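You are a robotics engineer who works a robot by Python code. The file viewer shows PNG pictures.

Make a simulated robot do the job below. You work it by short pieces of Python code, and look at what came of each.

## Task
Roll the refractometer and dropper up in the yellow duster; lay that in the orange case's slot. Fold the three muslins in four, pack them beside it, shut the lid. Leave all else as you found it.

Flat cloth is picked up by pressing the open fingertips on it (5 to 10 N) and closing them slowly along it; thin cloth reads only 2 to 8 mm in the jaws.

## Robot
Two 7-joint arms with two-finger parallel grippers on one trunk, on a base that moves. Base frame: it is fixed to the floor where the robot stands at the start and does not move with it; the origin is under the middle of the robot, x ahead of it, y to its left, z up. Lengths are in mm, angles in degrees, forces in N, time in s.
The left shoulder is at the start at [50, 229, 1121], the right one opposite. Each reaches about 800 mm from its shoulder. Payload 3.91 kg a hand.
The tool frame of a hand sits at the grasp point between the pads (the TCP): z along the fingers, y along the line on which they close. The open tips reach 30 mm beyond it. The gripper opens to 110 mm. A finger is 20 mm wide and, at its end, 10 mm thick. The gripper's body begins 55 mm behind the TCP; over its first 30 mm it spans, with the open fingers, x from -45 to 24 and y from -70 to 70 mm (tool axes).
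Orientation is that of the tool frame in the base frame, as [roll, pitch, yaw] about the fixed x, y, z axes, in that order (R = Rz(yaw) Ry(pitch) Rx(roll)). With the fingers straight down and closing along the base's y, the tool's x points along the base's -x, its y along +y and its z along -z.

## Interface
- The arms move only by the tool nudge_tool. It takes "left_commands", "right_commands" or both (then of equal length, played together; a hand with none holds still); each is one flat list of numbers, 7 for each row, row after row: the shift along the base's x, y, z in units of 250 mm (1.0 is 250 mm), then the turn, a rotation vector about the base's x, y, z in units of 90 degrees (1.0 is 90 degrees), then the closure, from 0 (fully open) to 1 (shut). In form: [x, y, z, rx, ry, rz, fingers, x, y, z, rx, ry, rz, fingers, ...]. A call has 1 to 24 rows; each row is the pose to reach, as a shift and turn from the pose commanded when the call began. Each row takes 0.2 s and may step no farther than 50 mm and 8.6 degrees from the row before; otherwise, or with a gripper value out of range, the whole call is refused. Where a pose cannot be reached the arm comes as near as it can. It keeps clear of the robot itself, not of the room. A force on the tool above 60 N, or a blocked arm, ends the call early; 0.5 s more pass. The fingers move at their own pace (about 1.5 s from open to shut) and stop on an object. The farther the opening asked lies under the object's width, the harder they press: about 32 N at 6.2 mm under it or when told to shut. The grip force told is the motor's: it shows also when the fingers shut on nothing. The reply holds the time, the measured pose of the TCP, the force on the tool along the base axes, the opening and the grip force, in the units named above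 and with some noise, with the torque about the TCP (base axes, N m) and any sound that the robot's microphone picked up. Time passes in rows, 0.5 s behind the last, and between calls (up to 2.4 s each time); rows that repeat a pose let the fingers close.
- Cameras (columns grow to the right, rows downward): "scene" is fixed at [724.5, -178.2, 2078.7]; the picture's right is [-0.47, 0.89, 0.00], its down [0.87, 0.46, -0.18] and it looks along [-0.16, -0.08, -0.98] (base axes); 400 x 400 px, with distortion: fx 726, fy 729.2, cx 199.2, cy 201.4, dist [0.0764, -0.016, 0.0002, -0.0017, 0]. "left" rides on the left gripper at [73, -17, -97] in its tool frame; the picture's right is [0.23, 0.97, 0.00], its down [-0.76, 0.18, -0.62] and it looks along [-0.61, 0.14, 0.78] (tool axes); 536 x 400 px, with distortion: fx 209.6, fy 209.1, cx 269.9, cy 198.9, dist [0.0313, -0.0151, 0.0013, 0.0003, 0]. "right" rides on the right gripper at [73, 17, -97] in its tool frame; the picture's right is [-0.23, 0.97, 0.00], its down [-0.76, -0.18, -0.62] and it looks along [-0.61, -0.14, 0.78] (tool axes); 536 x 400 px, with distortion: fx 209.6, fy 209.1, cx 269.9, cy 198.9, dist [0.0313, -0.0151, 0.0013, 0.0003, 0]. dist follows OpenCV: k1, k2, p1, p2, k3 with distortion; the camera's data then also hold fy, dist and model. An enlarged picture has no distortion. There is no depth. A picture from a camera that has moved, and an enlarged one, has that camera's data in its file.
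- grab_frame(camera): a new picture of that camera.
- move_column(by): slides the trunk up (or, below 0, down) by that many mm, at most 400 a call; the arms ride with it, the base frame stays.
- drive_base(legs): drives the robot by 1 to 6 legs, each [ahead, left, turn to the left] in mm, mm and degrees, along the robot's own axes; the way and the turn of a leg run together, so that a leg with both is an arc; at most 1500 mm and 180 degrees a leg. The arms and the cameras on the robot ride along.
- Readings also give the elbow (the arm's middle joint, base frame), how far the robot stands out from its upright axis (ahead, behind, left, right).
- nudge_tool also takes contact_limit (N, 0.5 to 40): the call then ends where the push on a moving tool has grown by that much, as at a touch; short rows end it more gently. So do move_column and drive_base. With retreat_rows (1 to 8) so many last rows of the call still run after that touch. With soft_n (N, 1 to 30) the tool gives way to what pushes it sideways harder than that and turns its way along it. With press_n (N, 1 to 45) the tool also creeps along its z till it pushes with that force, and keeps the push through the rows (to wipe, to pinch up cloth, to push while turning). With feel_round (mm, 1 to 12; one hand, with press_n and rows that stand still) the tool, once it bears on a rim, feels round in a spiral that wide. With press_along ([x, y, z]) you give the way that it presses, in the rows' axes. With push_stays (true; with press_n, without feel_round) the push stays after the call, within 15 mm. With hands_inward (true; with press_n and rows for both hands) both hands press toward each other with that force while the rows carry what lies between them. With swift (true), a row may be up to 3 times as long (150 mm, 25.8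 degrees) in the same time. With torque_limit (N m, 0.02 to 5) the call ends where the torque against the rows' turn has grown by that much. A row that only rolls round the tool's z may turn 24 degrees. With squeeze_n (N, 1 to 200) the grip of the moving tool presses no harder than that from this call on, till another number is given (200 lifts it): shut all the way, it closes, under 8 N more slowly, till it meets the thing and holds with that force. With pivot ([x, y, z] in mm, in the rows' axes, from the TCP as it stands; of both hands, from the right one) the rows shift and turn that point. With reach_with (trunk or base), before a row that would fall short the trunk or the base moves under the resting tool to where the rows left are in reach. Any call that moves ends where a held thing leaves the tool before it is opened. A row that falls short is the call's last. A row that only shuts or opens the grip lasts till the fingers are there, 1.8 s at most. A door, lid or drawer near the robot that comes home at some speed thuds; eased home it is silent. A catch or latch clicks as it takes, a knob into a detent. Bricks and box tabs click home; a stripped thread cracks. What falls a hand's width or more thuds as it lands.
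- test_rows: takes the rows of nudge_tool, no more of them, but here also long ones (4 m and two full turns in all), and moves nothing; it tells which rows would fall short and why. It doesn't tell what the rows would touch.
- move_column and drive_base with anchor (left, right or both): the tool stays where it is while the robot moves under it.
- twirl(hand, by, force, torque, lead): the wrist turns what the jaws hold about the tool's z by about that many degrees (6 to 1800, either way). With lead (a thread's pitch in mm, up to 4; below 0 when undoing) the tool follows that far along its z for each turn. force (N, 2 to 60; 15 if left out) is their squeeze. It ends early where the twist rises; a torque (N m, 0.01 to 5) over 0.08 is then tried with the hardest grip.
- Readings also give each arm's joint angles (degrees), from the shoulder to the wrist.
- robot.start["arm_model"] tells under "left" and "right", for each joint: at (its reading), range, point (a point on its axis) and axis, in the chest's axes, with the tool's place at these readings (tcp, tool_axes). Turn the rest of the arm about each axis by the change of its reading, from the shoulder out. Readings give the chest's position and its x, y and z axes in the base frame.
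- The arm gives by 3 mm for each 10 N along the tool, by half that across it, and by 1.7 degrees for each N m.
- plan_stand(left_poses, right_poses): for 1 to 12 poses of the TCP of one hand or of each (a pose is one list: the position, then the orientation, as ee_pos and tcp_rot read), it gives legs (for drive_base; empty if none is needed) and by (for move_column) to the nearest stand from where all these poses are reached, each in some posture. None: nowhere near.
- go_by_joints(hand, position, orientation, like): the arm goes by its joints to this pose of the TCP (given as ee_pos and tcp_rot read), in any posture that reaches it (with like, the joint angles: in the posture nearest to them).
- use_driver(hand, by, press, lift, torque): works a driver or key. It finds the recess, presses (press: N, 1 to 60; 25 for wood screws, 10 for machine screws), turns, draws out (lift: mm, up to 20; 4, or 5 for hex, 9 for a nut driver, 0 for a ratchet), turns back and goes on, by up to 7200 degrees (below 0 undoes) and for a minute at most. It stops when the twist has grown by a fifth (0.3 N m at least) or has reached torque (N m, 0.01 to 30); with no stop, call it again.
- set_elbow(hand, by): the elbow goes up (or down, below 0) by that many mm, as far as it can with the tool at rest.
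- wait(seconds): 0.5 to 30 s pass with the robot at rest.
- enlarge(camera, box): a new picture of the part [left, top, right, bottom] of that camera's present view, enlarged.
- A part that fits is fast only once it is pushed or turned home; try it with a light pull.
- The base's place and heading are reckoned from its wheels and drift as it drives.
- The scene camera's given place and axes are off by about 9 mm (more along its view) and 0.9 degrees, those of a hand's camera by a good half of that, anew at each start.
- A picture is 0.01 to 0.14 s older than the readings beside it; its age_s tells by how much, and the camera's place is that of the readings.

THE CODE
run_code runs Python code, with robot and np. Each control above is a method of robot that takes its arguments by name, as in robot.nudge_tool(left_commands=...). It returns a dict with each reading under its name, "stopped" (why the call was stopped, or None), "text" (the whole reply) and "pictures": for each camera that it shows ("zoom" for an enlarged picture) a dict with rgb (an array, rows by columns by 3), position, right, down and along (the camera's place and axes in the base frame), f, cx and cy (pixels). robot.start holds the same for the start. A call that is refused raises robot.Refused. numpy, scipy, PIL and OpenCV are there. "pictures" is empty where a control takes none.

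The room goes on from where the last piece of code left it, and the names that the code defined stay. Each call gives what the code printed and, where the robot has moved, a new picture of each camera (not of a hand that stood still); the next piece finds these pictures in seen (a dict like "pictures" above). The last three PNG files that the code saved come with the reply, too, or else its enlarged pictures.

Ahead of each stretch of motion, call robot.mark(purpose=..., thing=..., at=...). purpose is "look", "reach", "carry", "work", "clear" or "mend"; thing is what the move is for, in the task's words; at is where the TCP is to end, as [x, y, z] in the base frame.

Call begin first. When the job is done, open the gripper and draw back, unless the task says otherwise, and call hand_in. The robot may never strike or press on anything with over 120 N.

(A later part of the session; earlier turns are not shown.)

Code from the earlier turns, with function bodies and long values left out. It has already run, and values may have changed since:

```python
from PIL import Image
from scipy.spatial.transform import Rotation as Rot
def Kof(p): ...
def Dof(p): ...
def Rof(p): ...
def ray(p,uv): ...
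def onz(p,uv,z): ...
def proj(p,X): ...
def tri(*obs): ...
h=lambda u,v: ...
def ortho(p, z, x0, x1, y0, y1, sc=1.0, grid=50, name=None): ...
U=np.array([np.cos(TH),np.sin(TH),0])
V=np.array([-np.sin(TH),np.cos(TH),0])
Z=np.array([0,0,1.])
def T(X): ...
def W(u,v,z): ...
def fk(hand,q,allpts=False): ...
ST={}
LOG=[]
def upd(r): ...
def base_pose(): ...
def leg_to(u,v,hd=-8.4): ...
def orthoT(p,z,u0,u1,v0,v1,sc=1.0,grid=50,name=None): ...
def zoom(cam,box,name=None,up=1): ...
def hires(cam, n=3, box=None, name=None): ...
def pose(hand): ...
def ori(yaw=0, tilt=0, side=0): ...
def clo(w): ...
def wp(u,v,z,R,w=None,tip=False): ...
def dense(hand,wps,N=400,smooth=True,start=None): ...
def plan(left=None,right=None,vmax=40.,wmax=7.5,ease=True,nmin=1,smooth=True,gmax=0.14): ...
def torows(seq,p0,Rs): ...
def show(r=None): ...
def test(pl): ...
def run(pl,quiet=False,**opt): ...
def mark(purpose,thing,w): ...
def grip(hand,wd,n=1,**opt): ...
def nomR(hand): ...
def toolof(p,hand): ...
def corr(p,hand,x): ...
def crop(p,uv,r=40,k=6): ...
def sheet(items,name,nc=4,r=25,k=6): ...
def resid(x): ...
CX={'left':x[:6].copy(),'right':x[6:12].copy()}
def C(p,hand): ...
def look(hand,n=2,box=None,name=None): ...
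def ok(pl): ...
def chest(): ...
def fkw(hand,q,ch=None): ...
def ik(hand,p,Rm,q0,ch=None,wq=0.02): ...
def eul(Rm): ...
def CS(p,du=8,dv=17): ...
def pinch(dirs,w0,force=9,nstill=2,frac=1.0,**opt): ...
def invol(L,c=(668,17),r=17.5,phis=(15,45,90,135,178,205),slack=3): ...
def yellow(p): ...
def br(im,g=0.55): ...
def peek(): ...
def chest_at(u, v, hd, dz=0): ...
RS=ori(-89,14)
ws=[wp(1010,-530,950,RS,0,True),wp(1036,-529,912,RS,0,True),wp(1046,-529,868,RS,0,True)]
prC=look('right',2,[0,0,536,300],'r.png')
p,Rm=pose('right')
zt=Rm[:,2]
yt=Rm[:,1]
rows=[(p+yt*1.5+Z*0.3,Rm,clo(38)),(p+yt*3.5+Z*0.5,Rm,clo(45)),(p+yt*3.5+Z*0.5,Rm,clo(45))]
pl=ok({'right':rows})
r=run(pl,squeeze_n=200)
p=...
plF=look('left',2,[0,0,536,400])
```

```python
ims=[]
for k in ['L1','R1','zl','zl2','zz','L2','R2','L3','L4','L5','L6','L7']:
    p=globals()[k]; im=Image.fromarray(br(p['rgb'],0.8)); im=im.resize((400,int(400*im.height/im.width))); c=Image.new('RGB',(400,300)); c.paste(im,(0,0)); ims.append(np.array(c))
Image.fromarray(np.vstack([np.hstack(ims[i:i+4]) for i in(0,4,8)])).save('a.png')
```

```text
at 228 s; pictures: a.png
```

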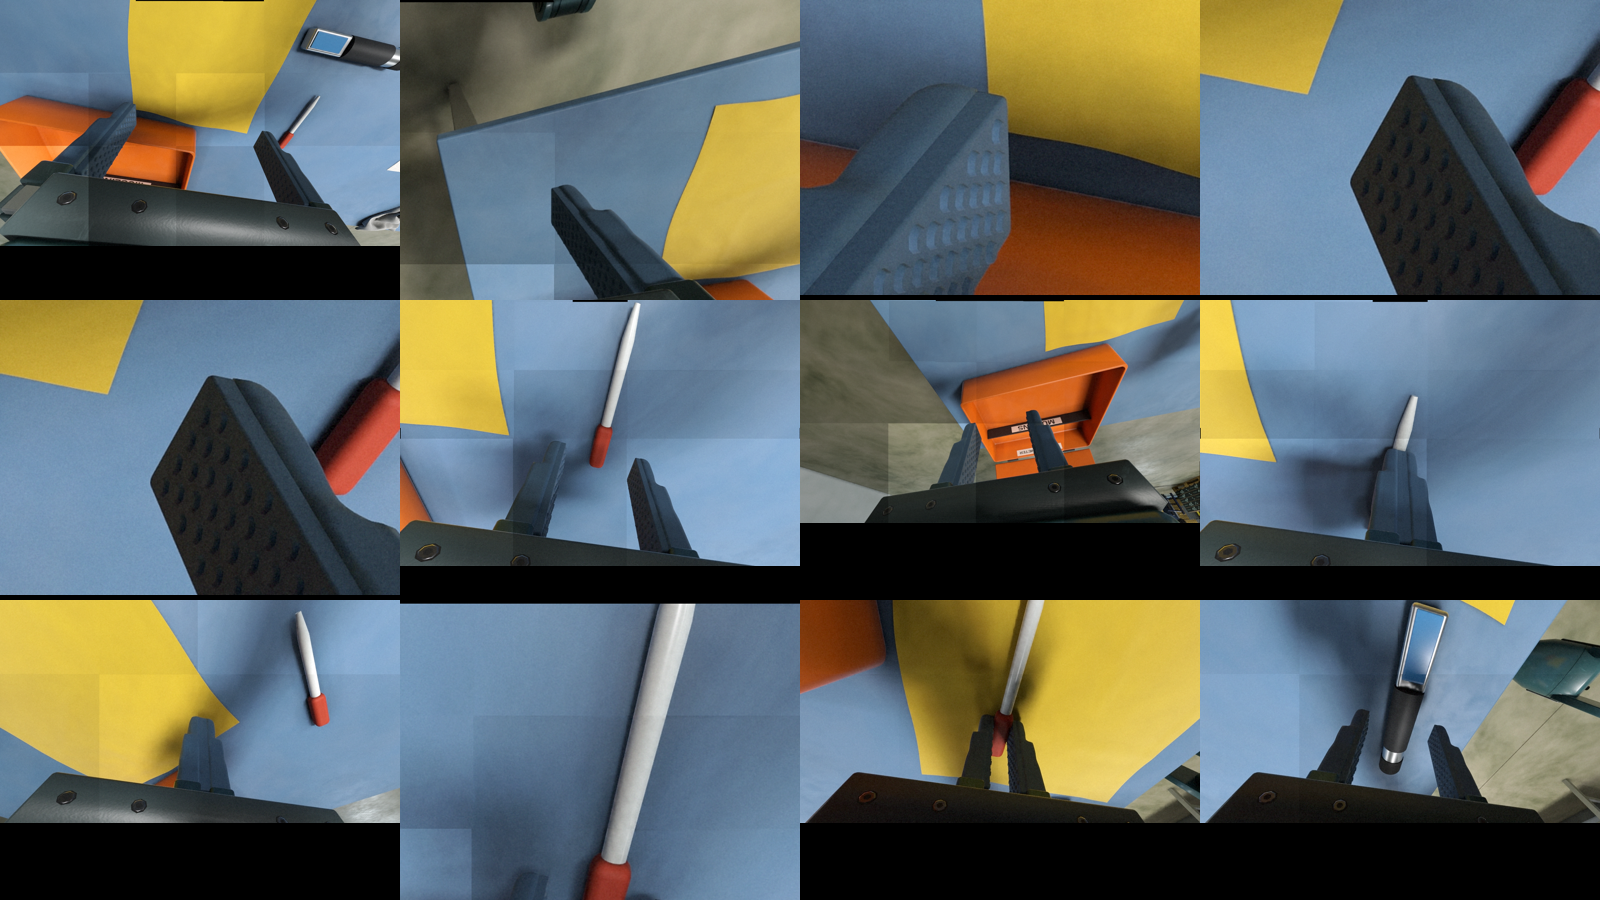

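```python
def rel(a,l,z,yaw,w,tilt=0,side=0):
    # pose given in the robot's own axes (ahead, left), tip height z
    x,y,h=base_pose(); hr=h+8.4; c=T(np.r_[x,y,0]); cs,sn=np.cos(np.radians(hr)),np.sin(np.radians(hr))
    Rz=Rot.from_euler('z',hr,degrees=True).as_matrix()
    return wp(c[0]+a*cs-l*sn,c[1]+a*sn+l*cs,z,Rz@ori(yaw,tilt,side),w,True)
Lw=[rel(435,200,1000,90,34),rel(428,128,1050,90,34)]
Rw=[wp(930,-480,1010,ori(-83,10),42,True),rel(428,-128,1050,-90,34)]
pl=ok(plan(left=Lw,right=Rw,vmax=42))
mark('clear','rolled duster',Rw[-1])
r=run(pl,quiet=True)
prE=look('right',2,[0,0,536,400],'r.png')
leg=leg_to(235,318); print(leg)
mark('reach','white muslin',W(663,190,1080))
r=upd(robot.drive_base(legs=[leg])); show(r); print(base_pose(),T(np.r_[base_pose()[:2],0]))
plG=look('left',2,[0,0,536,400],'l.png'); prG=look('right',2,[0,0,536,400])
a=orthoT(plG,849,450,1150,300,900,1.1,50); b=orthoT(prG,848,450,1150,-200,400,1.1,50)
Image.fromarray(np.hstack([a,b])).save('a.png')
```

```text
[97.24066098266641, 695.2460072644558, -23.700000000000003]
L tcp [ 672.6  434.7 1080. ] tip [ 672.6  434.7 1050. ] z [-0.0, 0.0, -1.0] y [-1.0, 0.01, 0.0] F [-0.3  0.1  0.1] w 33.0 gf 0.0 q [106, 36, -83, 102, -73, 103, -21] elb [ 554.5  701.5 1197. ]
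R tcp [ 669.5  179.4 1079.9] tip [ 669.6  179.4 1049.9] z [0.01, -0.0, -1.0] y [1.0, -0.01, 0.01] F [ 0.  -0.1  0.4] w 34.8 gf 0.1 q [108, 35, -86, 102, -72, 101, -22] elb [ 540.1  -84.1 1204.9]
t 237.2 chest [ 246.   311.9 1120.7] stopped None
[289.9 273.8  -9.5] [246.8 313.2   0. ]
at 237 s; pictures: scene, right, left, r.png, l.png, a.png
```

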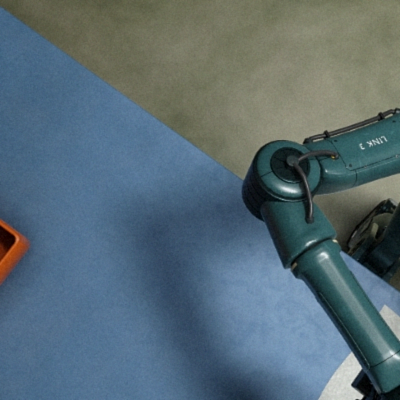

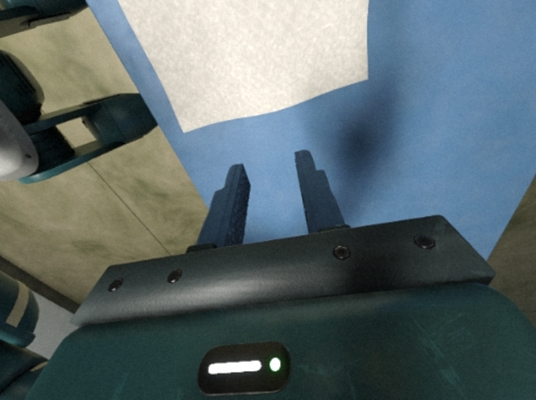

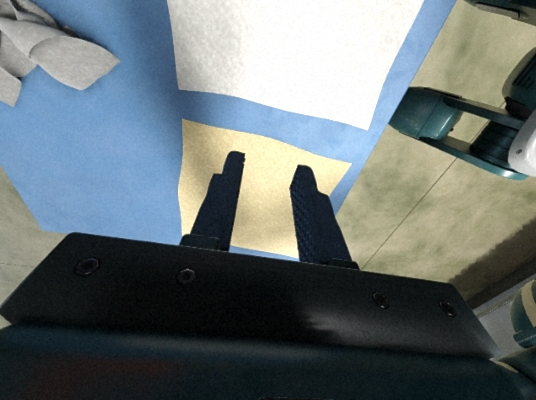

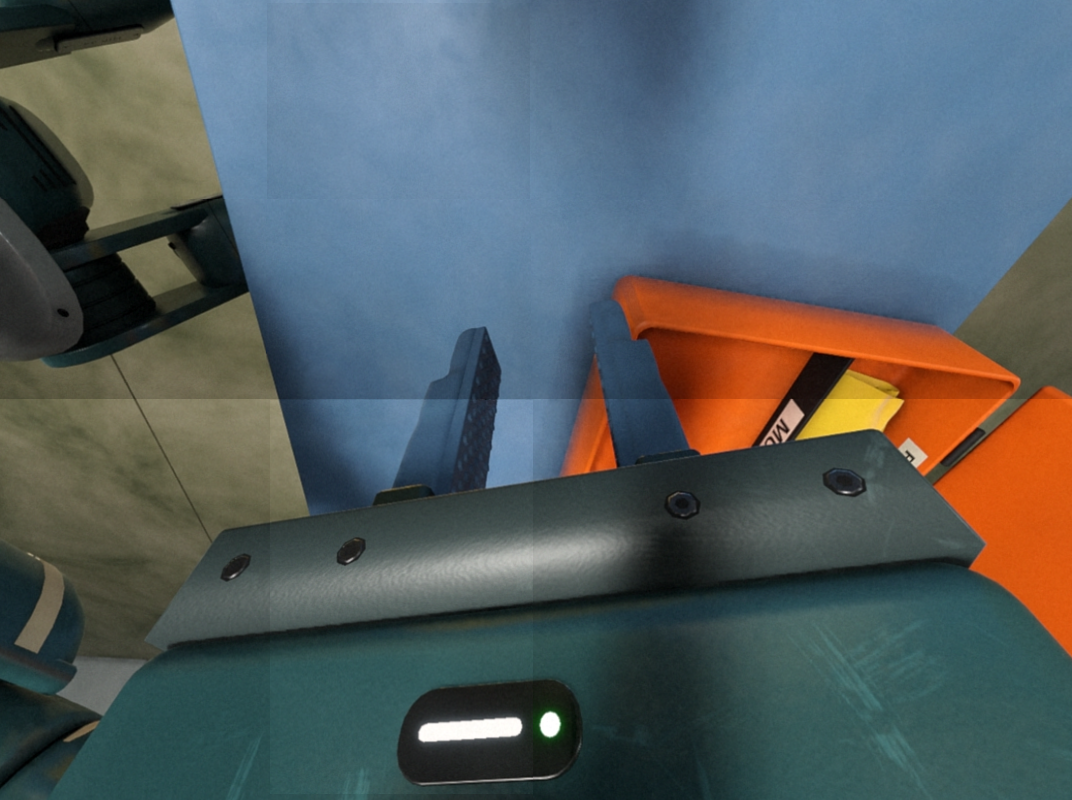

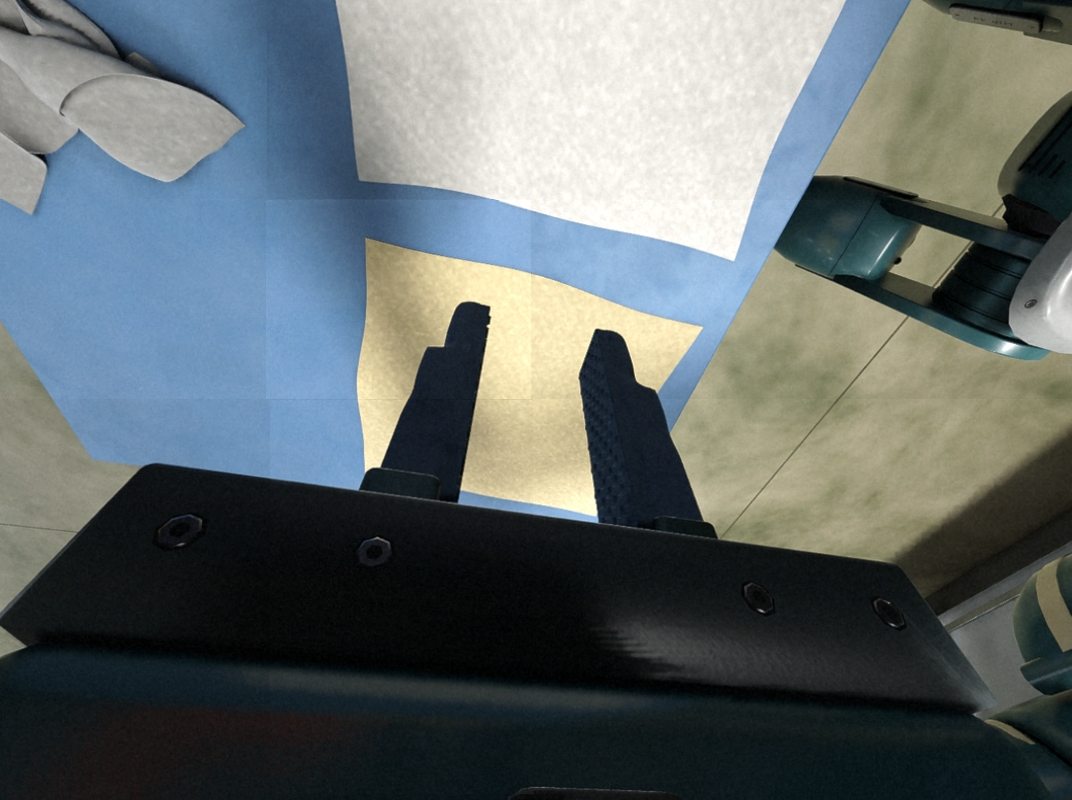

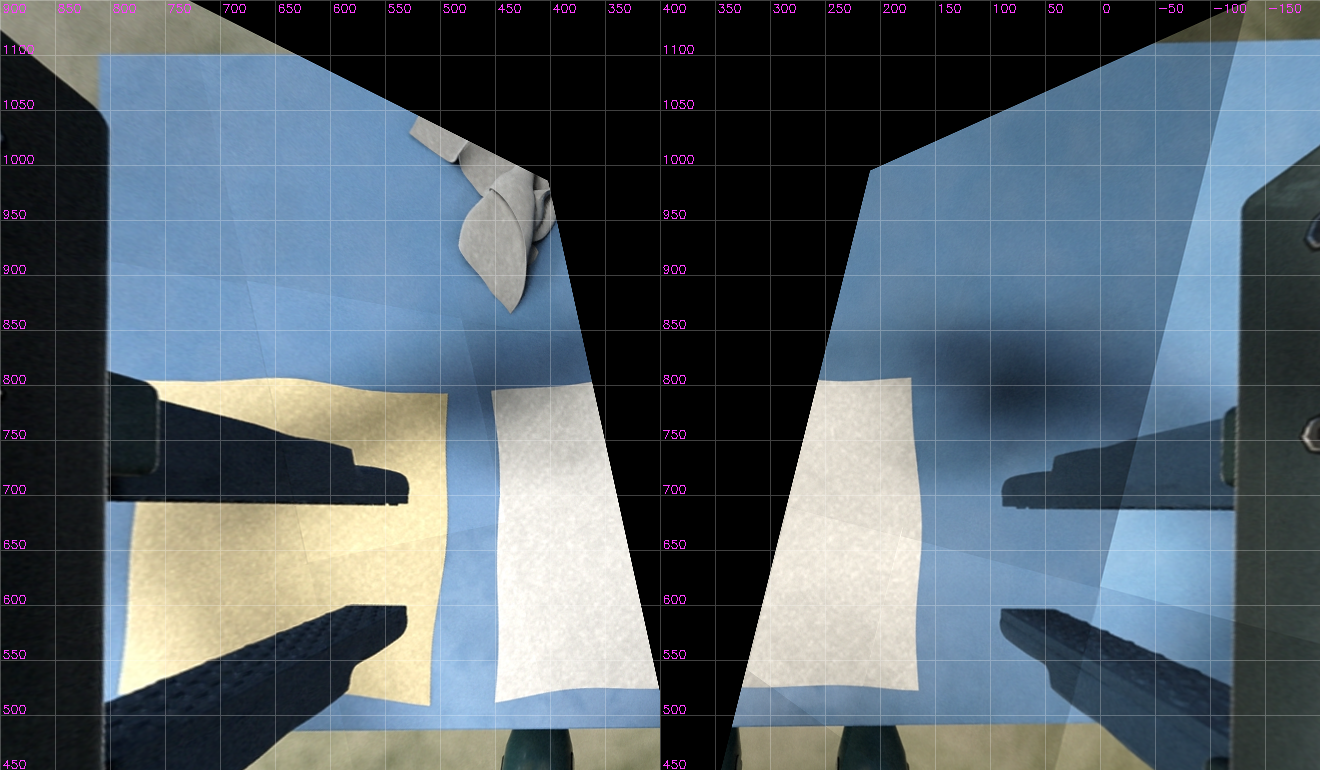

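```python
def corners_on(p,uvs,z): return [T(onz(p,uv,z))[:2] for uv in uvs]
print(corners_on(plG,[(358,180),(736,261),(545,217),(366,238),(702,327)],849))
Image.fromarray(br(prG['rgb'],0.9)).save('r.png')
RL=ori(92.5);RR=ori(-87.5)
Lw=[wp(654,434.5,885,RL,33,True)]
Rw=[wp(665,176,884,RR,33,True)]
mark('reach','white muslin',wp(665,176,849,RR,33,True))
r=run(ok(plan(left=Lw,right=Rw,vmax=42)))
pl_=look('left',2,[0,0,536,300]); pr_=look('right',2,[0,0,536,300])
a=orthoT(pl_,849,490,830,370,520,2.5,20); b=orthoT(pr_,848,490,830,100,250,2.5,20)
Image.fromarray(np.hstack([a,b])).save('a.png')
```

```text
[array([795.6, 454. ]), array([509.7, 450.3]), array([663.1, 450.2]), array([791.8, 493.7]), array([509.3, 510.1])]
L tcp [653.8 434.9 915. ] tip [653.8 434.8 885. ] z [0.0, -0.0, -1.0] y [-1.0, -0.04, -0.0] F [-0.2 -0.1  0.2] w 33.0 gf 0.0 q [91, 40, -94, 113, -91, 86, -13] elb [ 553.9  718.6 1122. ]
R tcp [665.5 176.  914.9] tip [665.6 176.  884.9] z [0.0, -0.0, -1.0] y [1.0, 0.04, 0.0] F [-0.1  0.2  0.1] w 34.8 gf 0.0 q [93, 38, -96, 110, -90, 85, -22] elb [ 545.1  -98.5 1130.8]
t 239.1 chest [ 246.2  312.1 1120.3] stopped None
left joints allow a turn about the tool's z of: [150.0, -180.0]
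right joints allow a turn about the tool's z of: [190.0, -150.0]
at 239 s; pictures: scene, right, left, r.png, a.png
```

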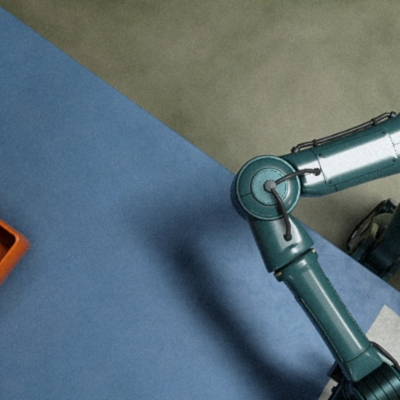

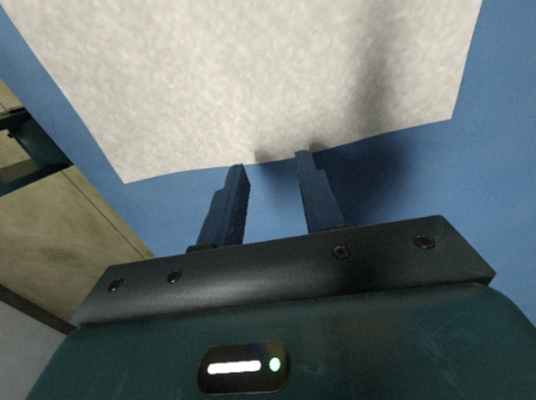

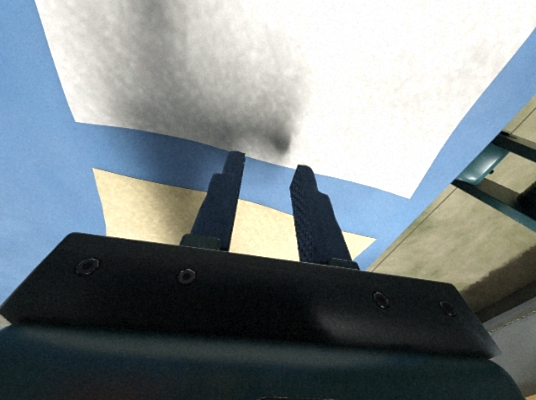

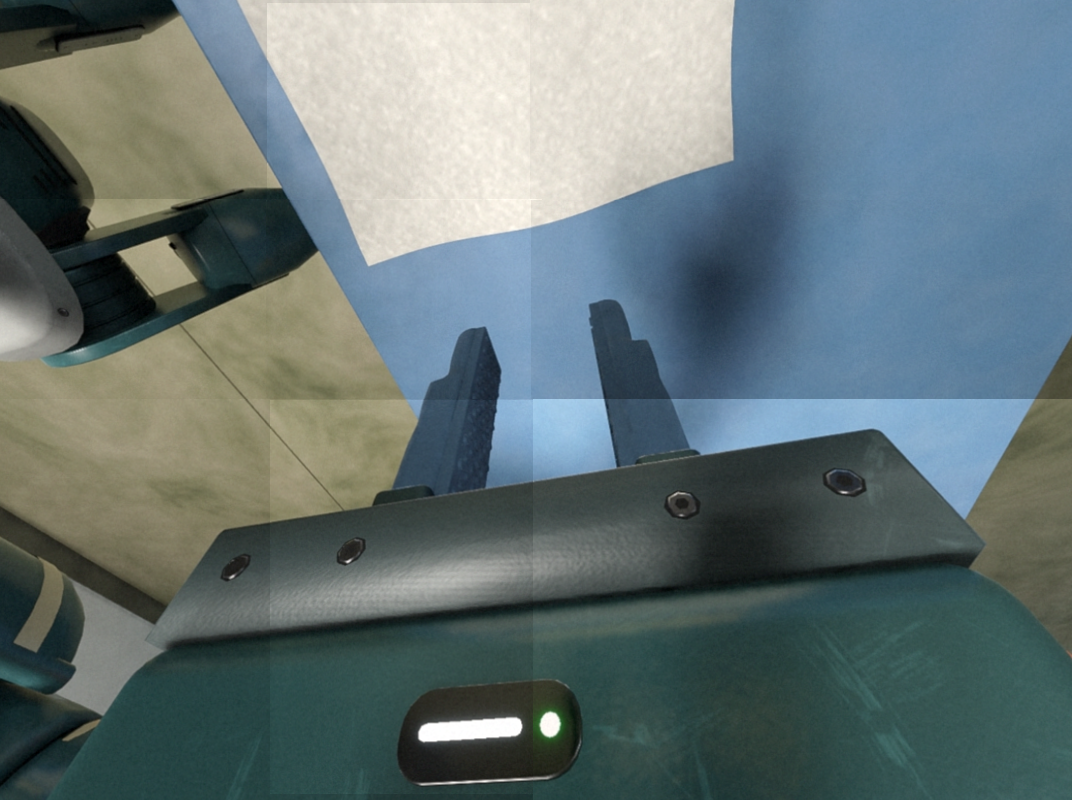

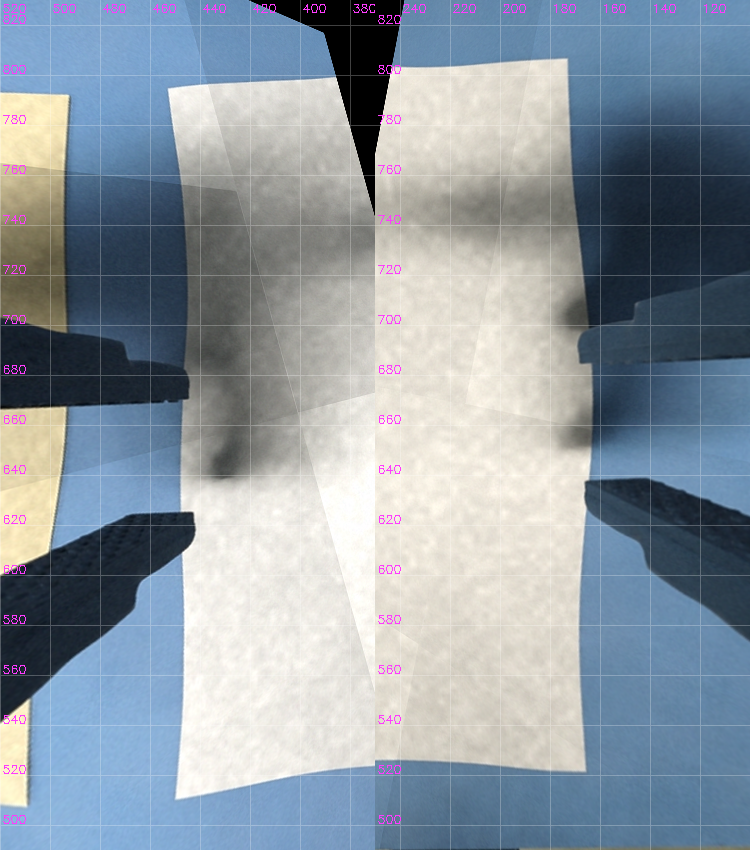

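```python
Lw=[wp(653,434.5,850.8,RL,None,True)]
Rw=[wp(664.3,176,849.8,RR,None,True)]
mark('reach','white muslin',Rw[-1])
r=run(plan(left=Lw,right=Rw,vmax=14),quiet=True)
print(T(ST['left_force']),T(ST['right_force']))
r=pinch({'left':np.zeros(3),'right':np.zeros(3)},34,force=8,squeeze_n=200)
peek();
```

```text
[-0.4  0.   0.3] [-0.1  0.6  0.5]
L tcp [653.  433.9 880.5] tip [653.1 434.  850.5] z [0.0, 0.0, -1.0] y [-1.0, -0.05, -0.0] F [-0.5  0.4  8. ] w 1.5 gf 0.1 q [87, 39, -96, 112, -95, 84, -12] elb [ 555.5  715.9 1105. ]
R tcp [664.  176.6 879. ] tip [664.1 176.7 849. ] z [0.0, 0.0, -1.0] y [1.0, 0.04, 0.0] F [-1.3  1.1  8. ] w 2.1 gf 13.9 q [89, 38, -98, 109, -94, 82, -22] elb [ 546.2  -97.4 1112. ]
t 247.5 chest [ 245.   312.2 1120.3] stopped None
left_mean force: [-0.59, 0.18, 7.85]
right_mean force: [-0.89, 1.12, 7.89]
left joints allow a turn about the tool's z of: [160.0, -180.0]
right joints allow a turn about the tool's z of: [190.0, -150.0]
at 248 s; pictures: scene, right, left, a.png
```

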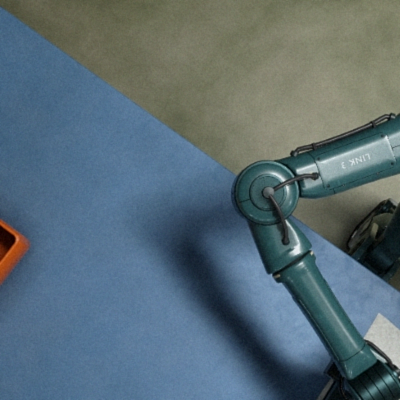

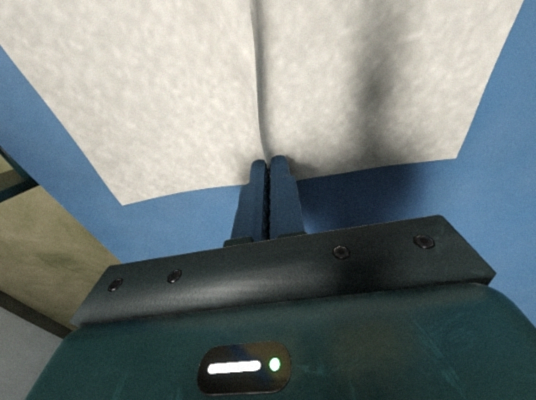

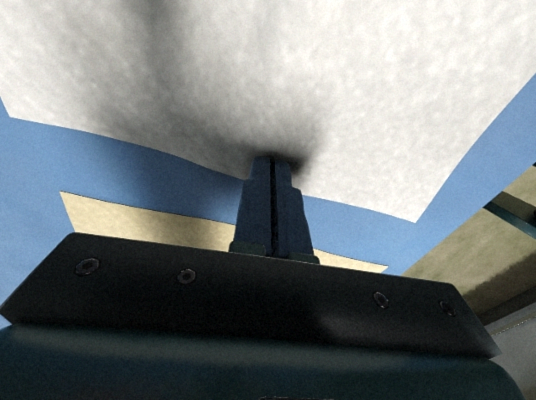

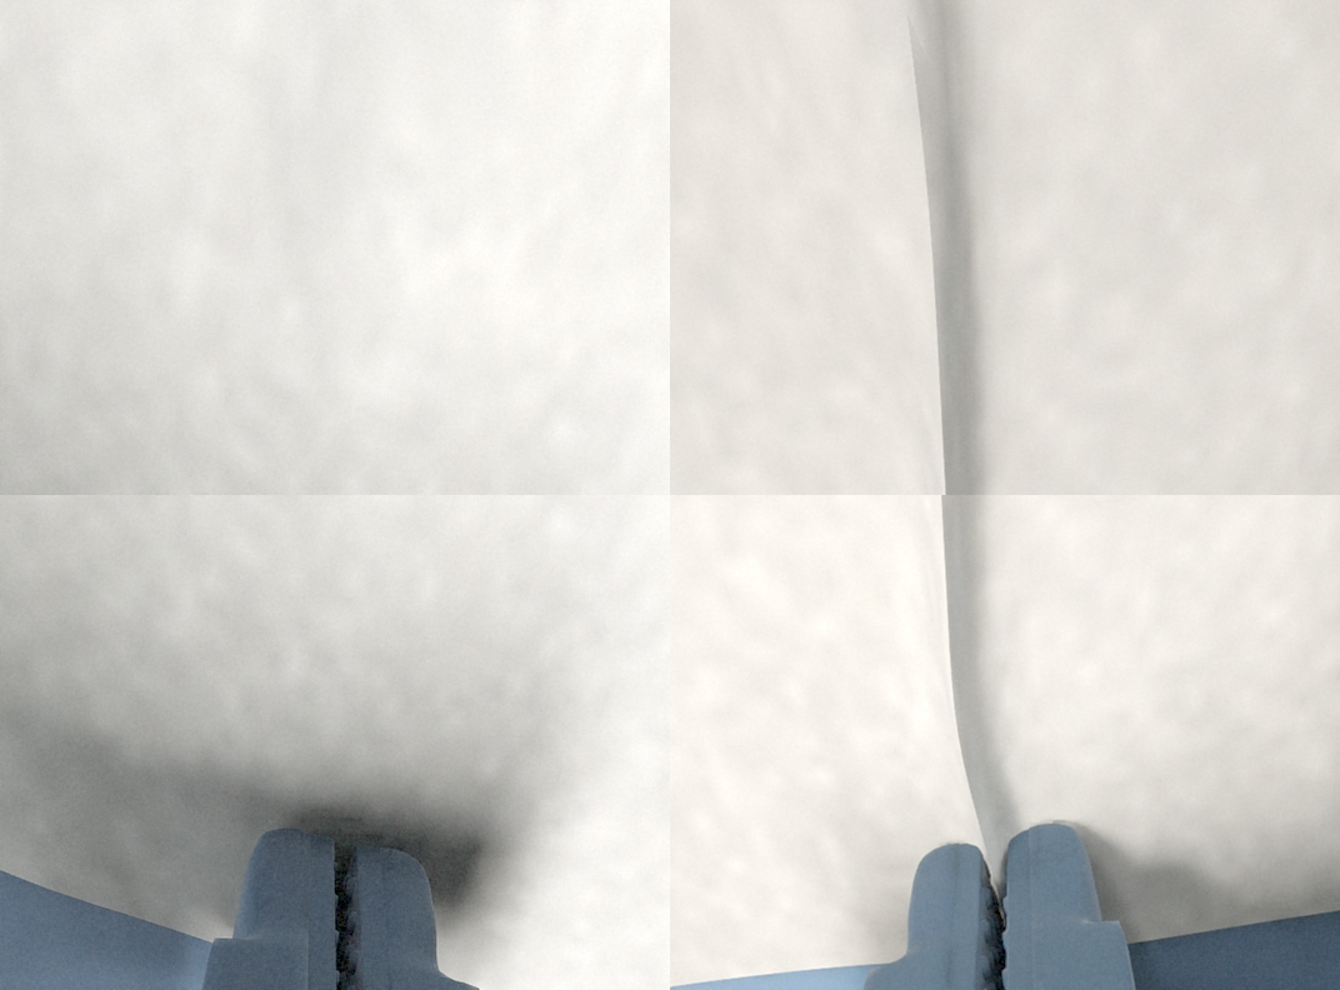

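```python
pl_=look('left',2,[0,0,536,300],'l.png'); pr_=look('right',2,[0,0,536,300])
a=orthoT(pl_,849,490,830,370,520,2.5,20); b=orthoT(pr_,848,490,830,100,250,2.5,20)
Image.fromarray(np.hstack([a,b])).save('a.png')
print(ST['left_ft_torque'],ST['right_ft_torque'],ST['left_tcp_rot'],ST['right_tcp_rot'])
print(LOG[-1]['text'][-700:]); print([l['t'] for l in LOG[-4:]])
print(CX)
```

```text
[0.0, 0.01, 0.01] [-0.05, 0.05, -0.01] [-179.8, 0.0, -95.6] [179.9, -0.2, 84.0]
2.7, 77.7, 879.0]
right_tcp_rot: [179.9, -0.2, 84.0]
right_force: [-1.1, 1.3, 8.0]
right_mean force: [-0.89, 1.12, 7.89]
right_ft_torque: [-0.05, 0.05, -0.01]
right_gripper_width: 2.1
right_finger_force: 13.9
right_joint angles: [88.9, 37.9, -98.3, 108.9, -93.7, 81.6, -22.1]
right_elbow: [526.1, -176.1, 1112.0]
left joints allow a turn about the tool's z of: [160.0, -180.0]
right joints allow a turn about the tool's z of: [190.0, -150.0]
trunk travel left (down, up): [-341.0, 162.0]
robot x, y, heading: [290.0, 273.9, -9.5]
stands out: [480.0, 300.0, 470.0, 470.0]
chest position: [288.0, 273.1, 1120.3]
chest axes: [[0.9867, -0.1627, 0.0012], [0.1627, 0.9867, -0.0001], [-0.0012, 0.0003, 1.0]]
[237.2, 239.1, 240.4, 247.5]
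{'left': array([-0.6,  0.7,  5.8, -0.3, -0.4,  0. ]), 'right': array([ 1.5, -0.1, -3.6,  0.1,  0.3,  0.1])}
at 248 s; pictures: l.png, a.png
```

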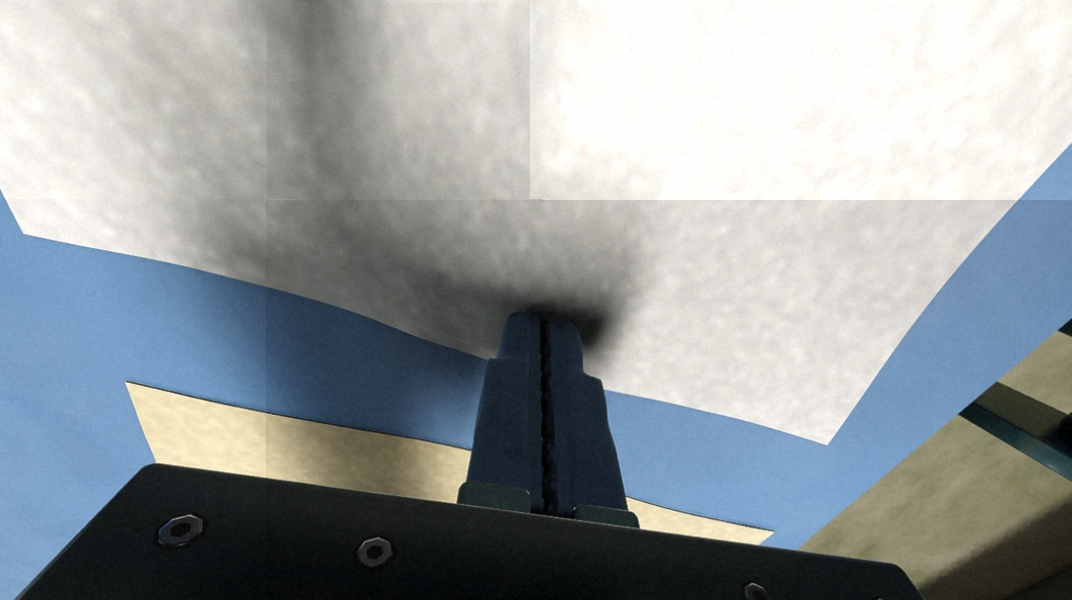

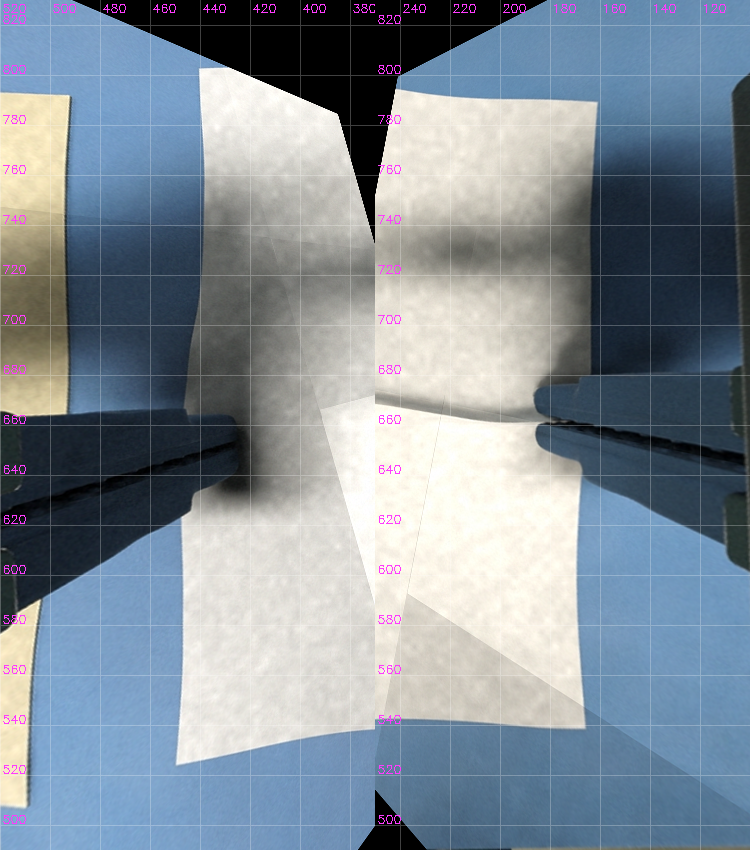

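```python
RL2=ori(90.5,-0.7)
rows=[wp(653.5,434,850.5+3.5+2.5,RL,8,True),wp(657,434,857.5,RL2,22,True),wp(663.5,434,857.5,RL2,34,True),wp(663.5,434,855,RL2,34,True),wp(663.5,434,851,RL2,34,True)]
rows+=[rows[-1]]*2
mark('mend','white muslin',rows[-1])
r=run({'left':rows}); print(ST['left_ft_torque'],np.array(ST['left_ft_torque'])@np.array([U,V,Z]).T)
```

```text
L tcp [663.7 434.4 880.3] tip [663.2 434.6 850.3] z [-0.01, 0.01, -1.0] y [-1.0, -0.01, 0.01] F [-0.9  0.9  6.1] w 33.9 gf 0.0 q [87, 38, -96, 109, -94, 84, -17] elb [ 559.   711.3 1105. ]
R tcp [664.  176.6 879. ] tip [664.1 176.7 849. ] z [0.0, 0.0, -1.0] y [1.0, 0.04, 0.0] F [-1.1  1.1  8.3] w 2.1 gf 13.7 q [89, 38, -98, 109, -94, 82, -22] elb [ 546.2  -97.4 1112. ]
t 249.0 chest [ 245.1  312.3 1120.4] stopped None
left_mean force: [-0.84, 0.99, 5.97]
right_mean force: [-0.99, 1.15, 7.92]
left joints allow a turn about the tool's z of: [150.0, -190.0]
[-0.05, -0.16, 0.0] [-0.  -0.2  0. ]
at 249 s; pictures: scene, left
```

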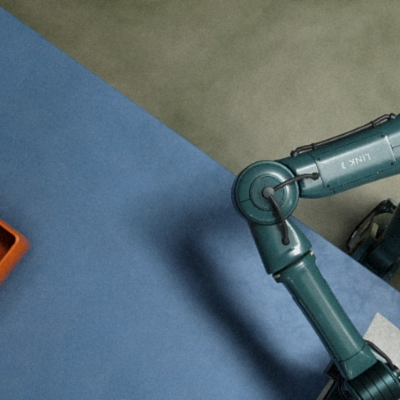

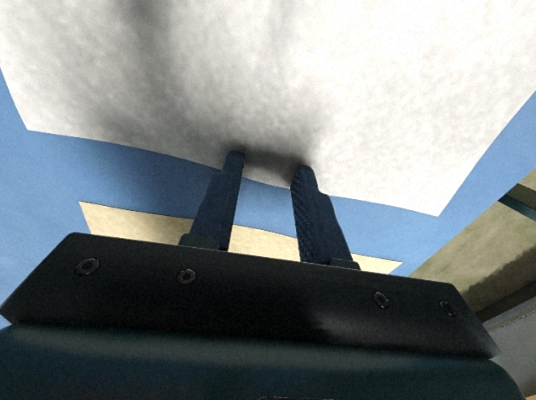

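```python
np.set_printoptions(precision=3,suppress=True)
for l in LOG[-6:]:
    o=[]
    for hd in('left','right'):
        Rm=Rot.from_euler('xyz',l[hd+'_tcp_rot'],degrees=True).as_matrix(); z=Rm[:,2]
        tq=np.array(l[hd+'_ft_torque']); F=np.array(l[hd+'_force'])
        o.append('%s tilt %.2f side %.2f Fz %.1f Fu %.1f tv %.2f tu %.2f'%(hd,np.degrees(z@U),np.degrees(z@V),F[2],F@U,tq@V,tq@U))
    print(l['t'],o)
np.set_printoptions(precision=1,suppress=True)
```

```text
230.6 ['left tilt -0.04 side 0.09 Fz -0.2 Fu -0.2 tv -0.05 tu 0.01', 'right tilt 0.31 side 0.03 Fz 0.6 Fu 0.0 tv 0.00 tu 0.01']
237.2 ['left tilt -0.00 side 0.00 Fz 0.1 Fu -0.3 tv -0.04 tu -0.01', 'right tilt 0.30 side -0.00 Fz 0.4 Fu 0.0 tv 0.02 tu 0.04']
239.1 ['left tilt 0.11 side -0.20 Fz 0.2 Fu -0.2 tv -0.05 tu 0.02', 'right tilt 0.20 side -0.09 Fz 0.1 Fu -0.1 tv -0.01 tu -0.02']
240.4 ['left tilt -0.21 side 0.29 Fz 0.3 Fu -0.4 tv -0.06 tu -0.02', 'right tilt -0.21 side 0.19 Fz 0.5 Fu -0.1 tv -0.00 tu -0.07']
247.5 ['left tilt 0.20 side 0.01 Fz 8.0 Fu -0.5 tv 0.01 tu -0.00', 'right tilt 0.09 side 0.20 Fz 8.0 Fu -1.3 tv 0.04 tu -0.06']
249.0 ['left tilt -0.80 side 0.29 Fz 6.1 Fu -0.9 tv -0.17 tu -0.03', 'right tilt 0.09 side 0.20 Fz 8.3 Fu -1.1 tv 0.05 tu -0.07']
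at 249 s; pictures: none, as the robot has not moved
```

```python
def turned(hd,dtilt=0,dside=0):
    p,Rm=pose(hd); tip=p+30*Rm[:,2]
    Rn=Rot.from_rotvec(np.radians(-dtilt*V+dside*U)).as_matrix()@Rm
    return tip-30*Rn[:,2],Rn
p,Rn=turned('left',0.42)
rows=[(p,Rn,clo(34))]*2+[(p,Rn,clo(w)) for w in(26,18,11,0,0)]
mark('mend','white muslin',p)
r=run({'left':rows},press_n=11)
peek();
```

```text
L tcp [664.3 434.1 880.4] tip [664.2 434.2 850.4] z [-0.0, 0.0, -1.0] y [-1.0, -0.0, 0.0] F [-0.1 -0.2 11.3] w 2.4 gf 10.3 q [87, 38, -96, 110, -95, 84, -17] elb [ 558.2  712.  1104.1]
R tcp [664.  176.5 879.1] tip [664.1 176.6 849.1] z [0.0, 0.0, -1.0] y [1.0, 0.04, 0.0] F [-0.8  1.3  7.8] w 2.1 gf 14.0 q [89, 38, -98, 109, -94, 82, -22] elb [ 546.2  -97.4 1112. ]
t 256.0 chest [ 244.9  312.1 1120.3] stopped None
left_mean force: [-0.11, -0.09, 10.93]
right_mean force: [-0.71, 1.39, 7.95]
left joints allow a turn about the tool's z of: [150.0, -190.0]
at 256 s; pictures: scene, left, a.png
```

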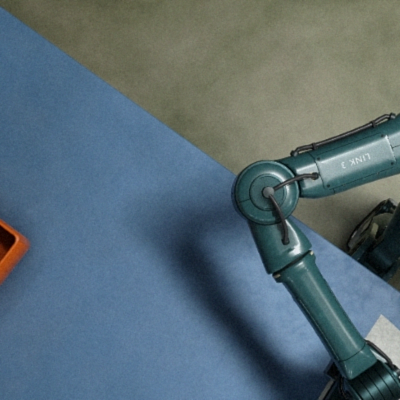

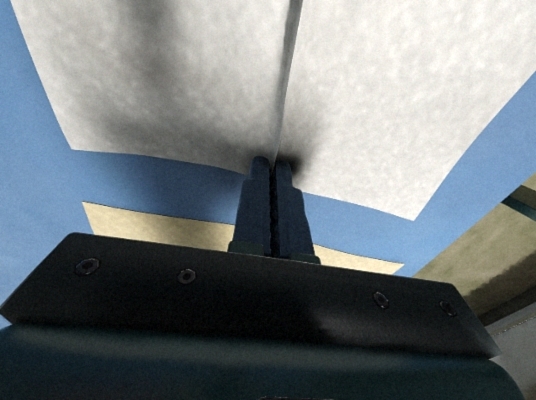

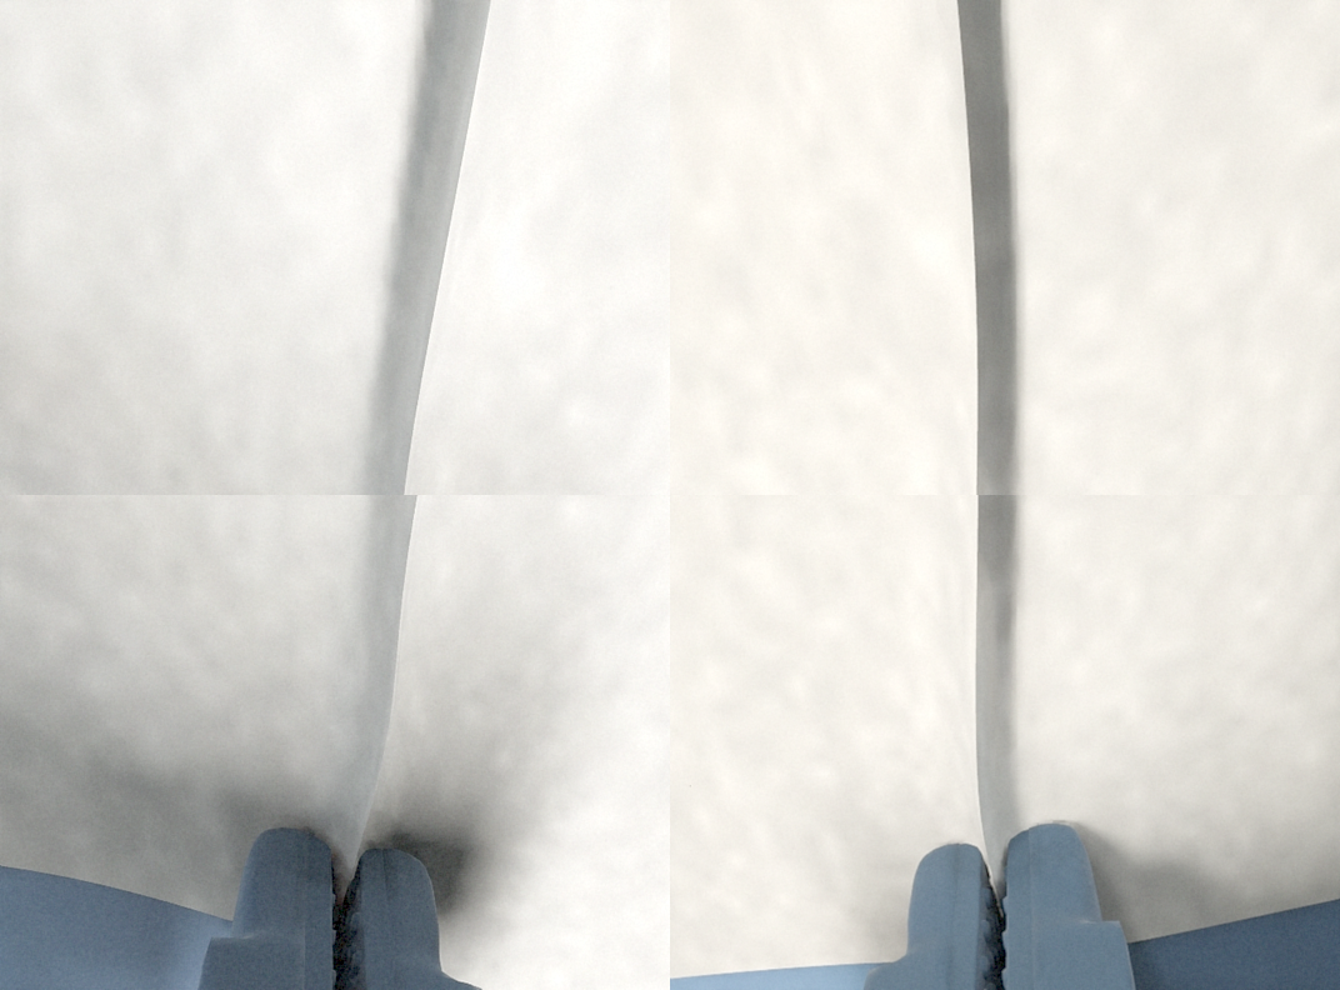

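```python
RL=ori(90);RR=ori(-90)
ZL,ZR=849.5,848.3
Lw=[wp(665,434.3,ZL+16,RL,0,True),wp(680,434.5,ZL+85,RL,0,True),wp(715,434.5,ZL+148,RL,0,True)]
Rw=[wp(665,176.3,ZR+15,RR,0,True),wp(680,176,ZR+84,RR,0,True),wp(715,176,ZR+147,RR,0,True)]
mark('work','white muslin',Rw[-1])
r=run(ok(plan(left=Lw,right=Rw,vmax=24)))
pl_=look('left',2,[0,0,536,300],'l.png'); pr_=look('right',2,[0,0,536,300],'r.png')
```

```text
L tcp [ 714.7  434.7 1021.7] tip [714.5 434.8 991.7] z [-0.01, 0.0, -1.0] y [-1.0, -0.0, 0.01] F [-0.3 -0.5  0. ] w 2.1 gf 10.1 q [99, 34, -86, 96, -81, 99, -26] elb [ 568.2  691.3 1164.9]
R tcp [ 715.2  175.4 1020.7] tip [715.  175.3 990.7] z [-0.01, -0.0, -1.0] y [1.0, -0.0, -0.01] F [0.  1.3 0.1] w 2.1 gf 13.7 q [101, 33, -89, 95, -80, 97, -29] elb [ 554.8  -75.  1173.1]
t 258.7 chest [ 246.2  312.1 1120.3] stopped None
left joints allow a turn about the tool's z of: [140.0, -200.0]
right joints allow a turn about the tool's z of: [200.0, -140.0]
at 259 s; pictures: scene, right, left, l.png, r.png
```

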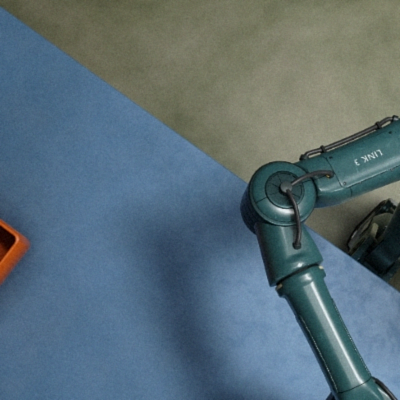

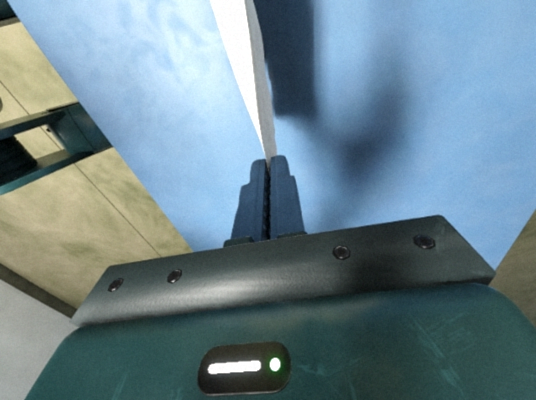

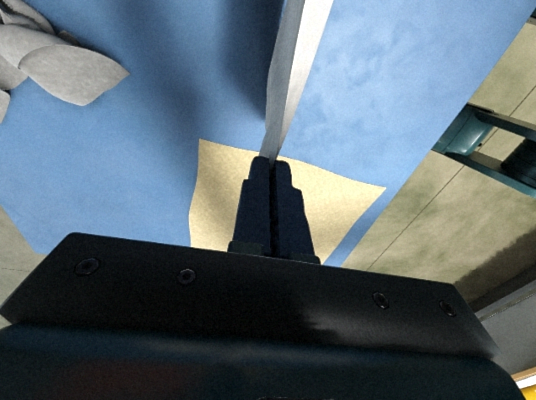

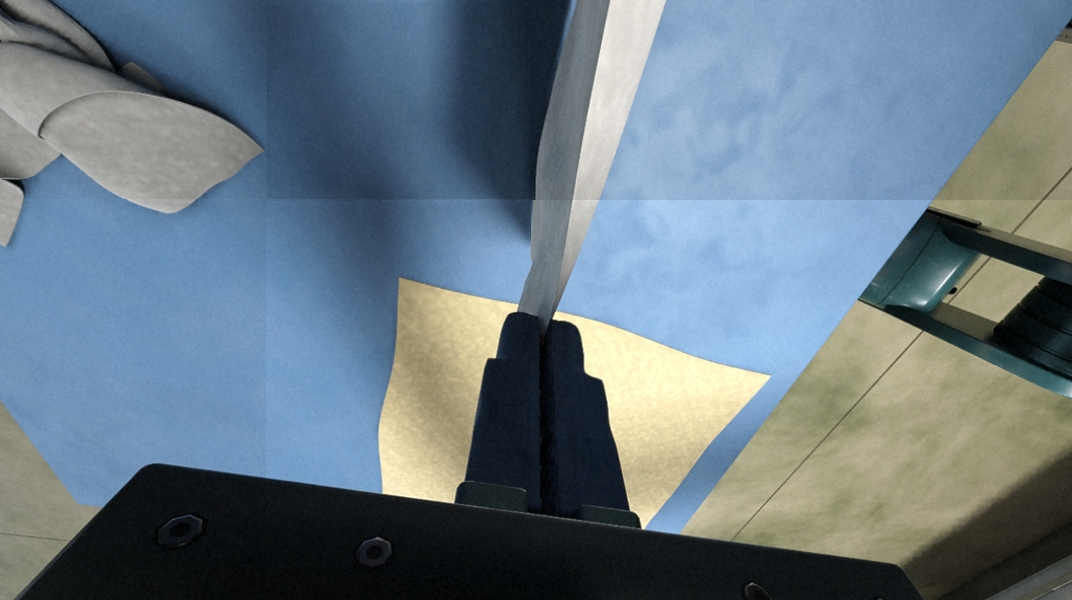

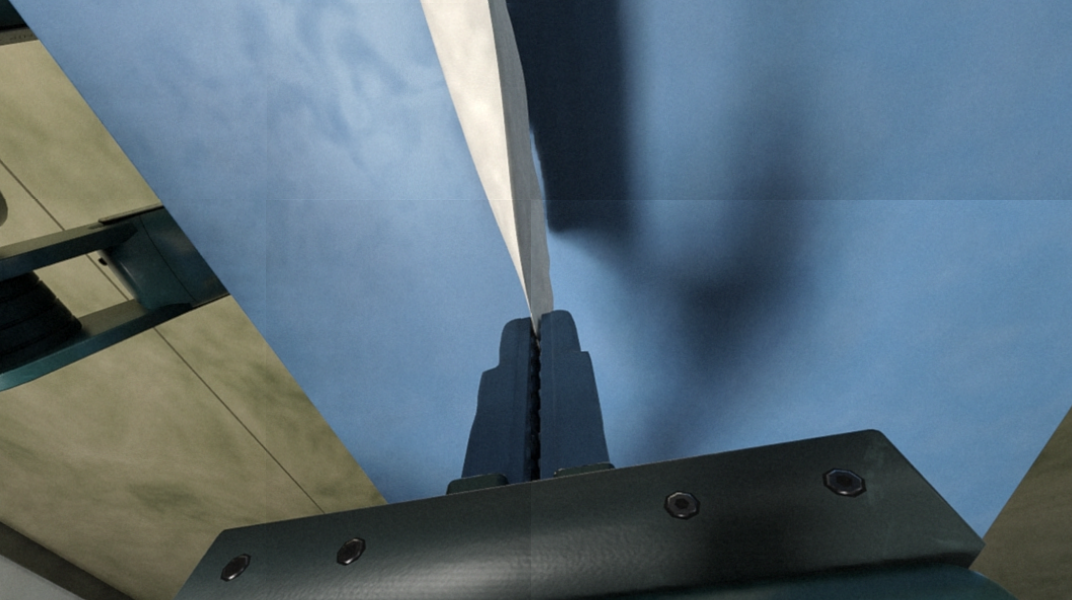

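```python
print(T(onz(pl_,(665,2),865)),T(onz(pl_,(575,2),865)),T(onz(pl_,(608,2),1005)),T(onz(pr_,(421,2),865)),T(onz(pr_,(508,2),865)))
path=[(690,126),(660,106),(625,72),(592,36),(568,10),(560,4.5)]
Lw=[wp(u,434.3,ZL+h,RL,0,True) for u,h in path]
Rw=[wp(u,176,ZR+h,RR,0,True) for u,h in path]
mark('work','white muslin',Rw[-1])
r=run(ok(plan(left=Lw,right=Rw,vmax=20)))
def both(u0=490,u1=830,vl=(340,520),vr=(100,280),sc=2.5,name='a.png',z=(850,849)):
    global pl_,pr_
    pl_=look('left',2,[0,0,536,300]); pr_=look('right',2,[0,0,536,300])
    a=orthoT(pl_,z[0],u0,u1,*vl,sc,20); b=orthoT(pr_,z[1],u0,u1,*vr,sc,20)
    Image.fromarray(np.hstack([a,b])).save(name)
both(500,760)
Image.fromarray(np.vstack([pl_['rgb'],pr_['rgb']])).save('b.png')
```

```text
[680.3 332.7 865. ] [718.  341.7 865. ] [ 719.2  352.2 1005. ] [684.4 284.7 865. ] [722.2 275.6 865. ]
L tcp [560.  434.2 883.9] tip [559.9 434.1 853.9] z [-0.0, -0.0, -1.0] y [-1.0, -0.01, 0.0] F [-0.1 -0.1  0.4] w 2.4 gf 10.4 q [86, 43, -97, 132, -98, 85, 1] elb [ 542.7  733.1 1104. ]
R tcp [559.4 175.9 882.5] tip [559.4 175.9 852.5] z [-0.0, -0.0, -1.0] y [1.0, 0.01, -0.0] F [0.2 0.6 0.9] w 2.1 gf 13.4 q [89, 43, -100, 131, -97, 82, -3] elb [ 528.2 -120.1 1115.1]
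t 262.1 chest [ 245.9  312.1 1121.2] stopped None
left joints allow a turn about the tool's z of: [170.0, -170.0]
right joints allow a turn about the tool's z of: [170.0, -170.0]
at 262 s; pictures: scene, right, left, a.png, b.png
```

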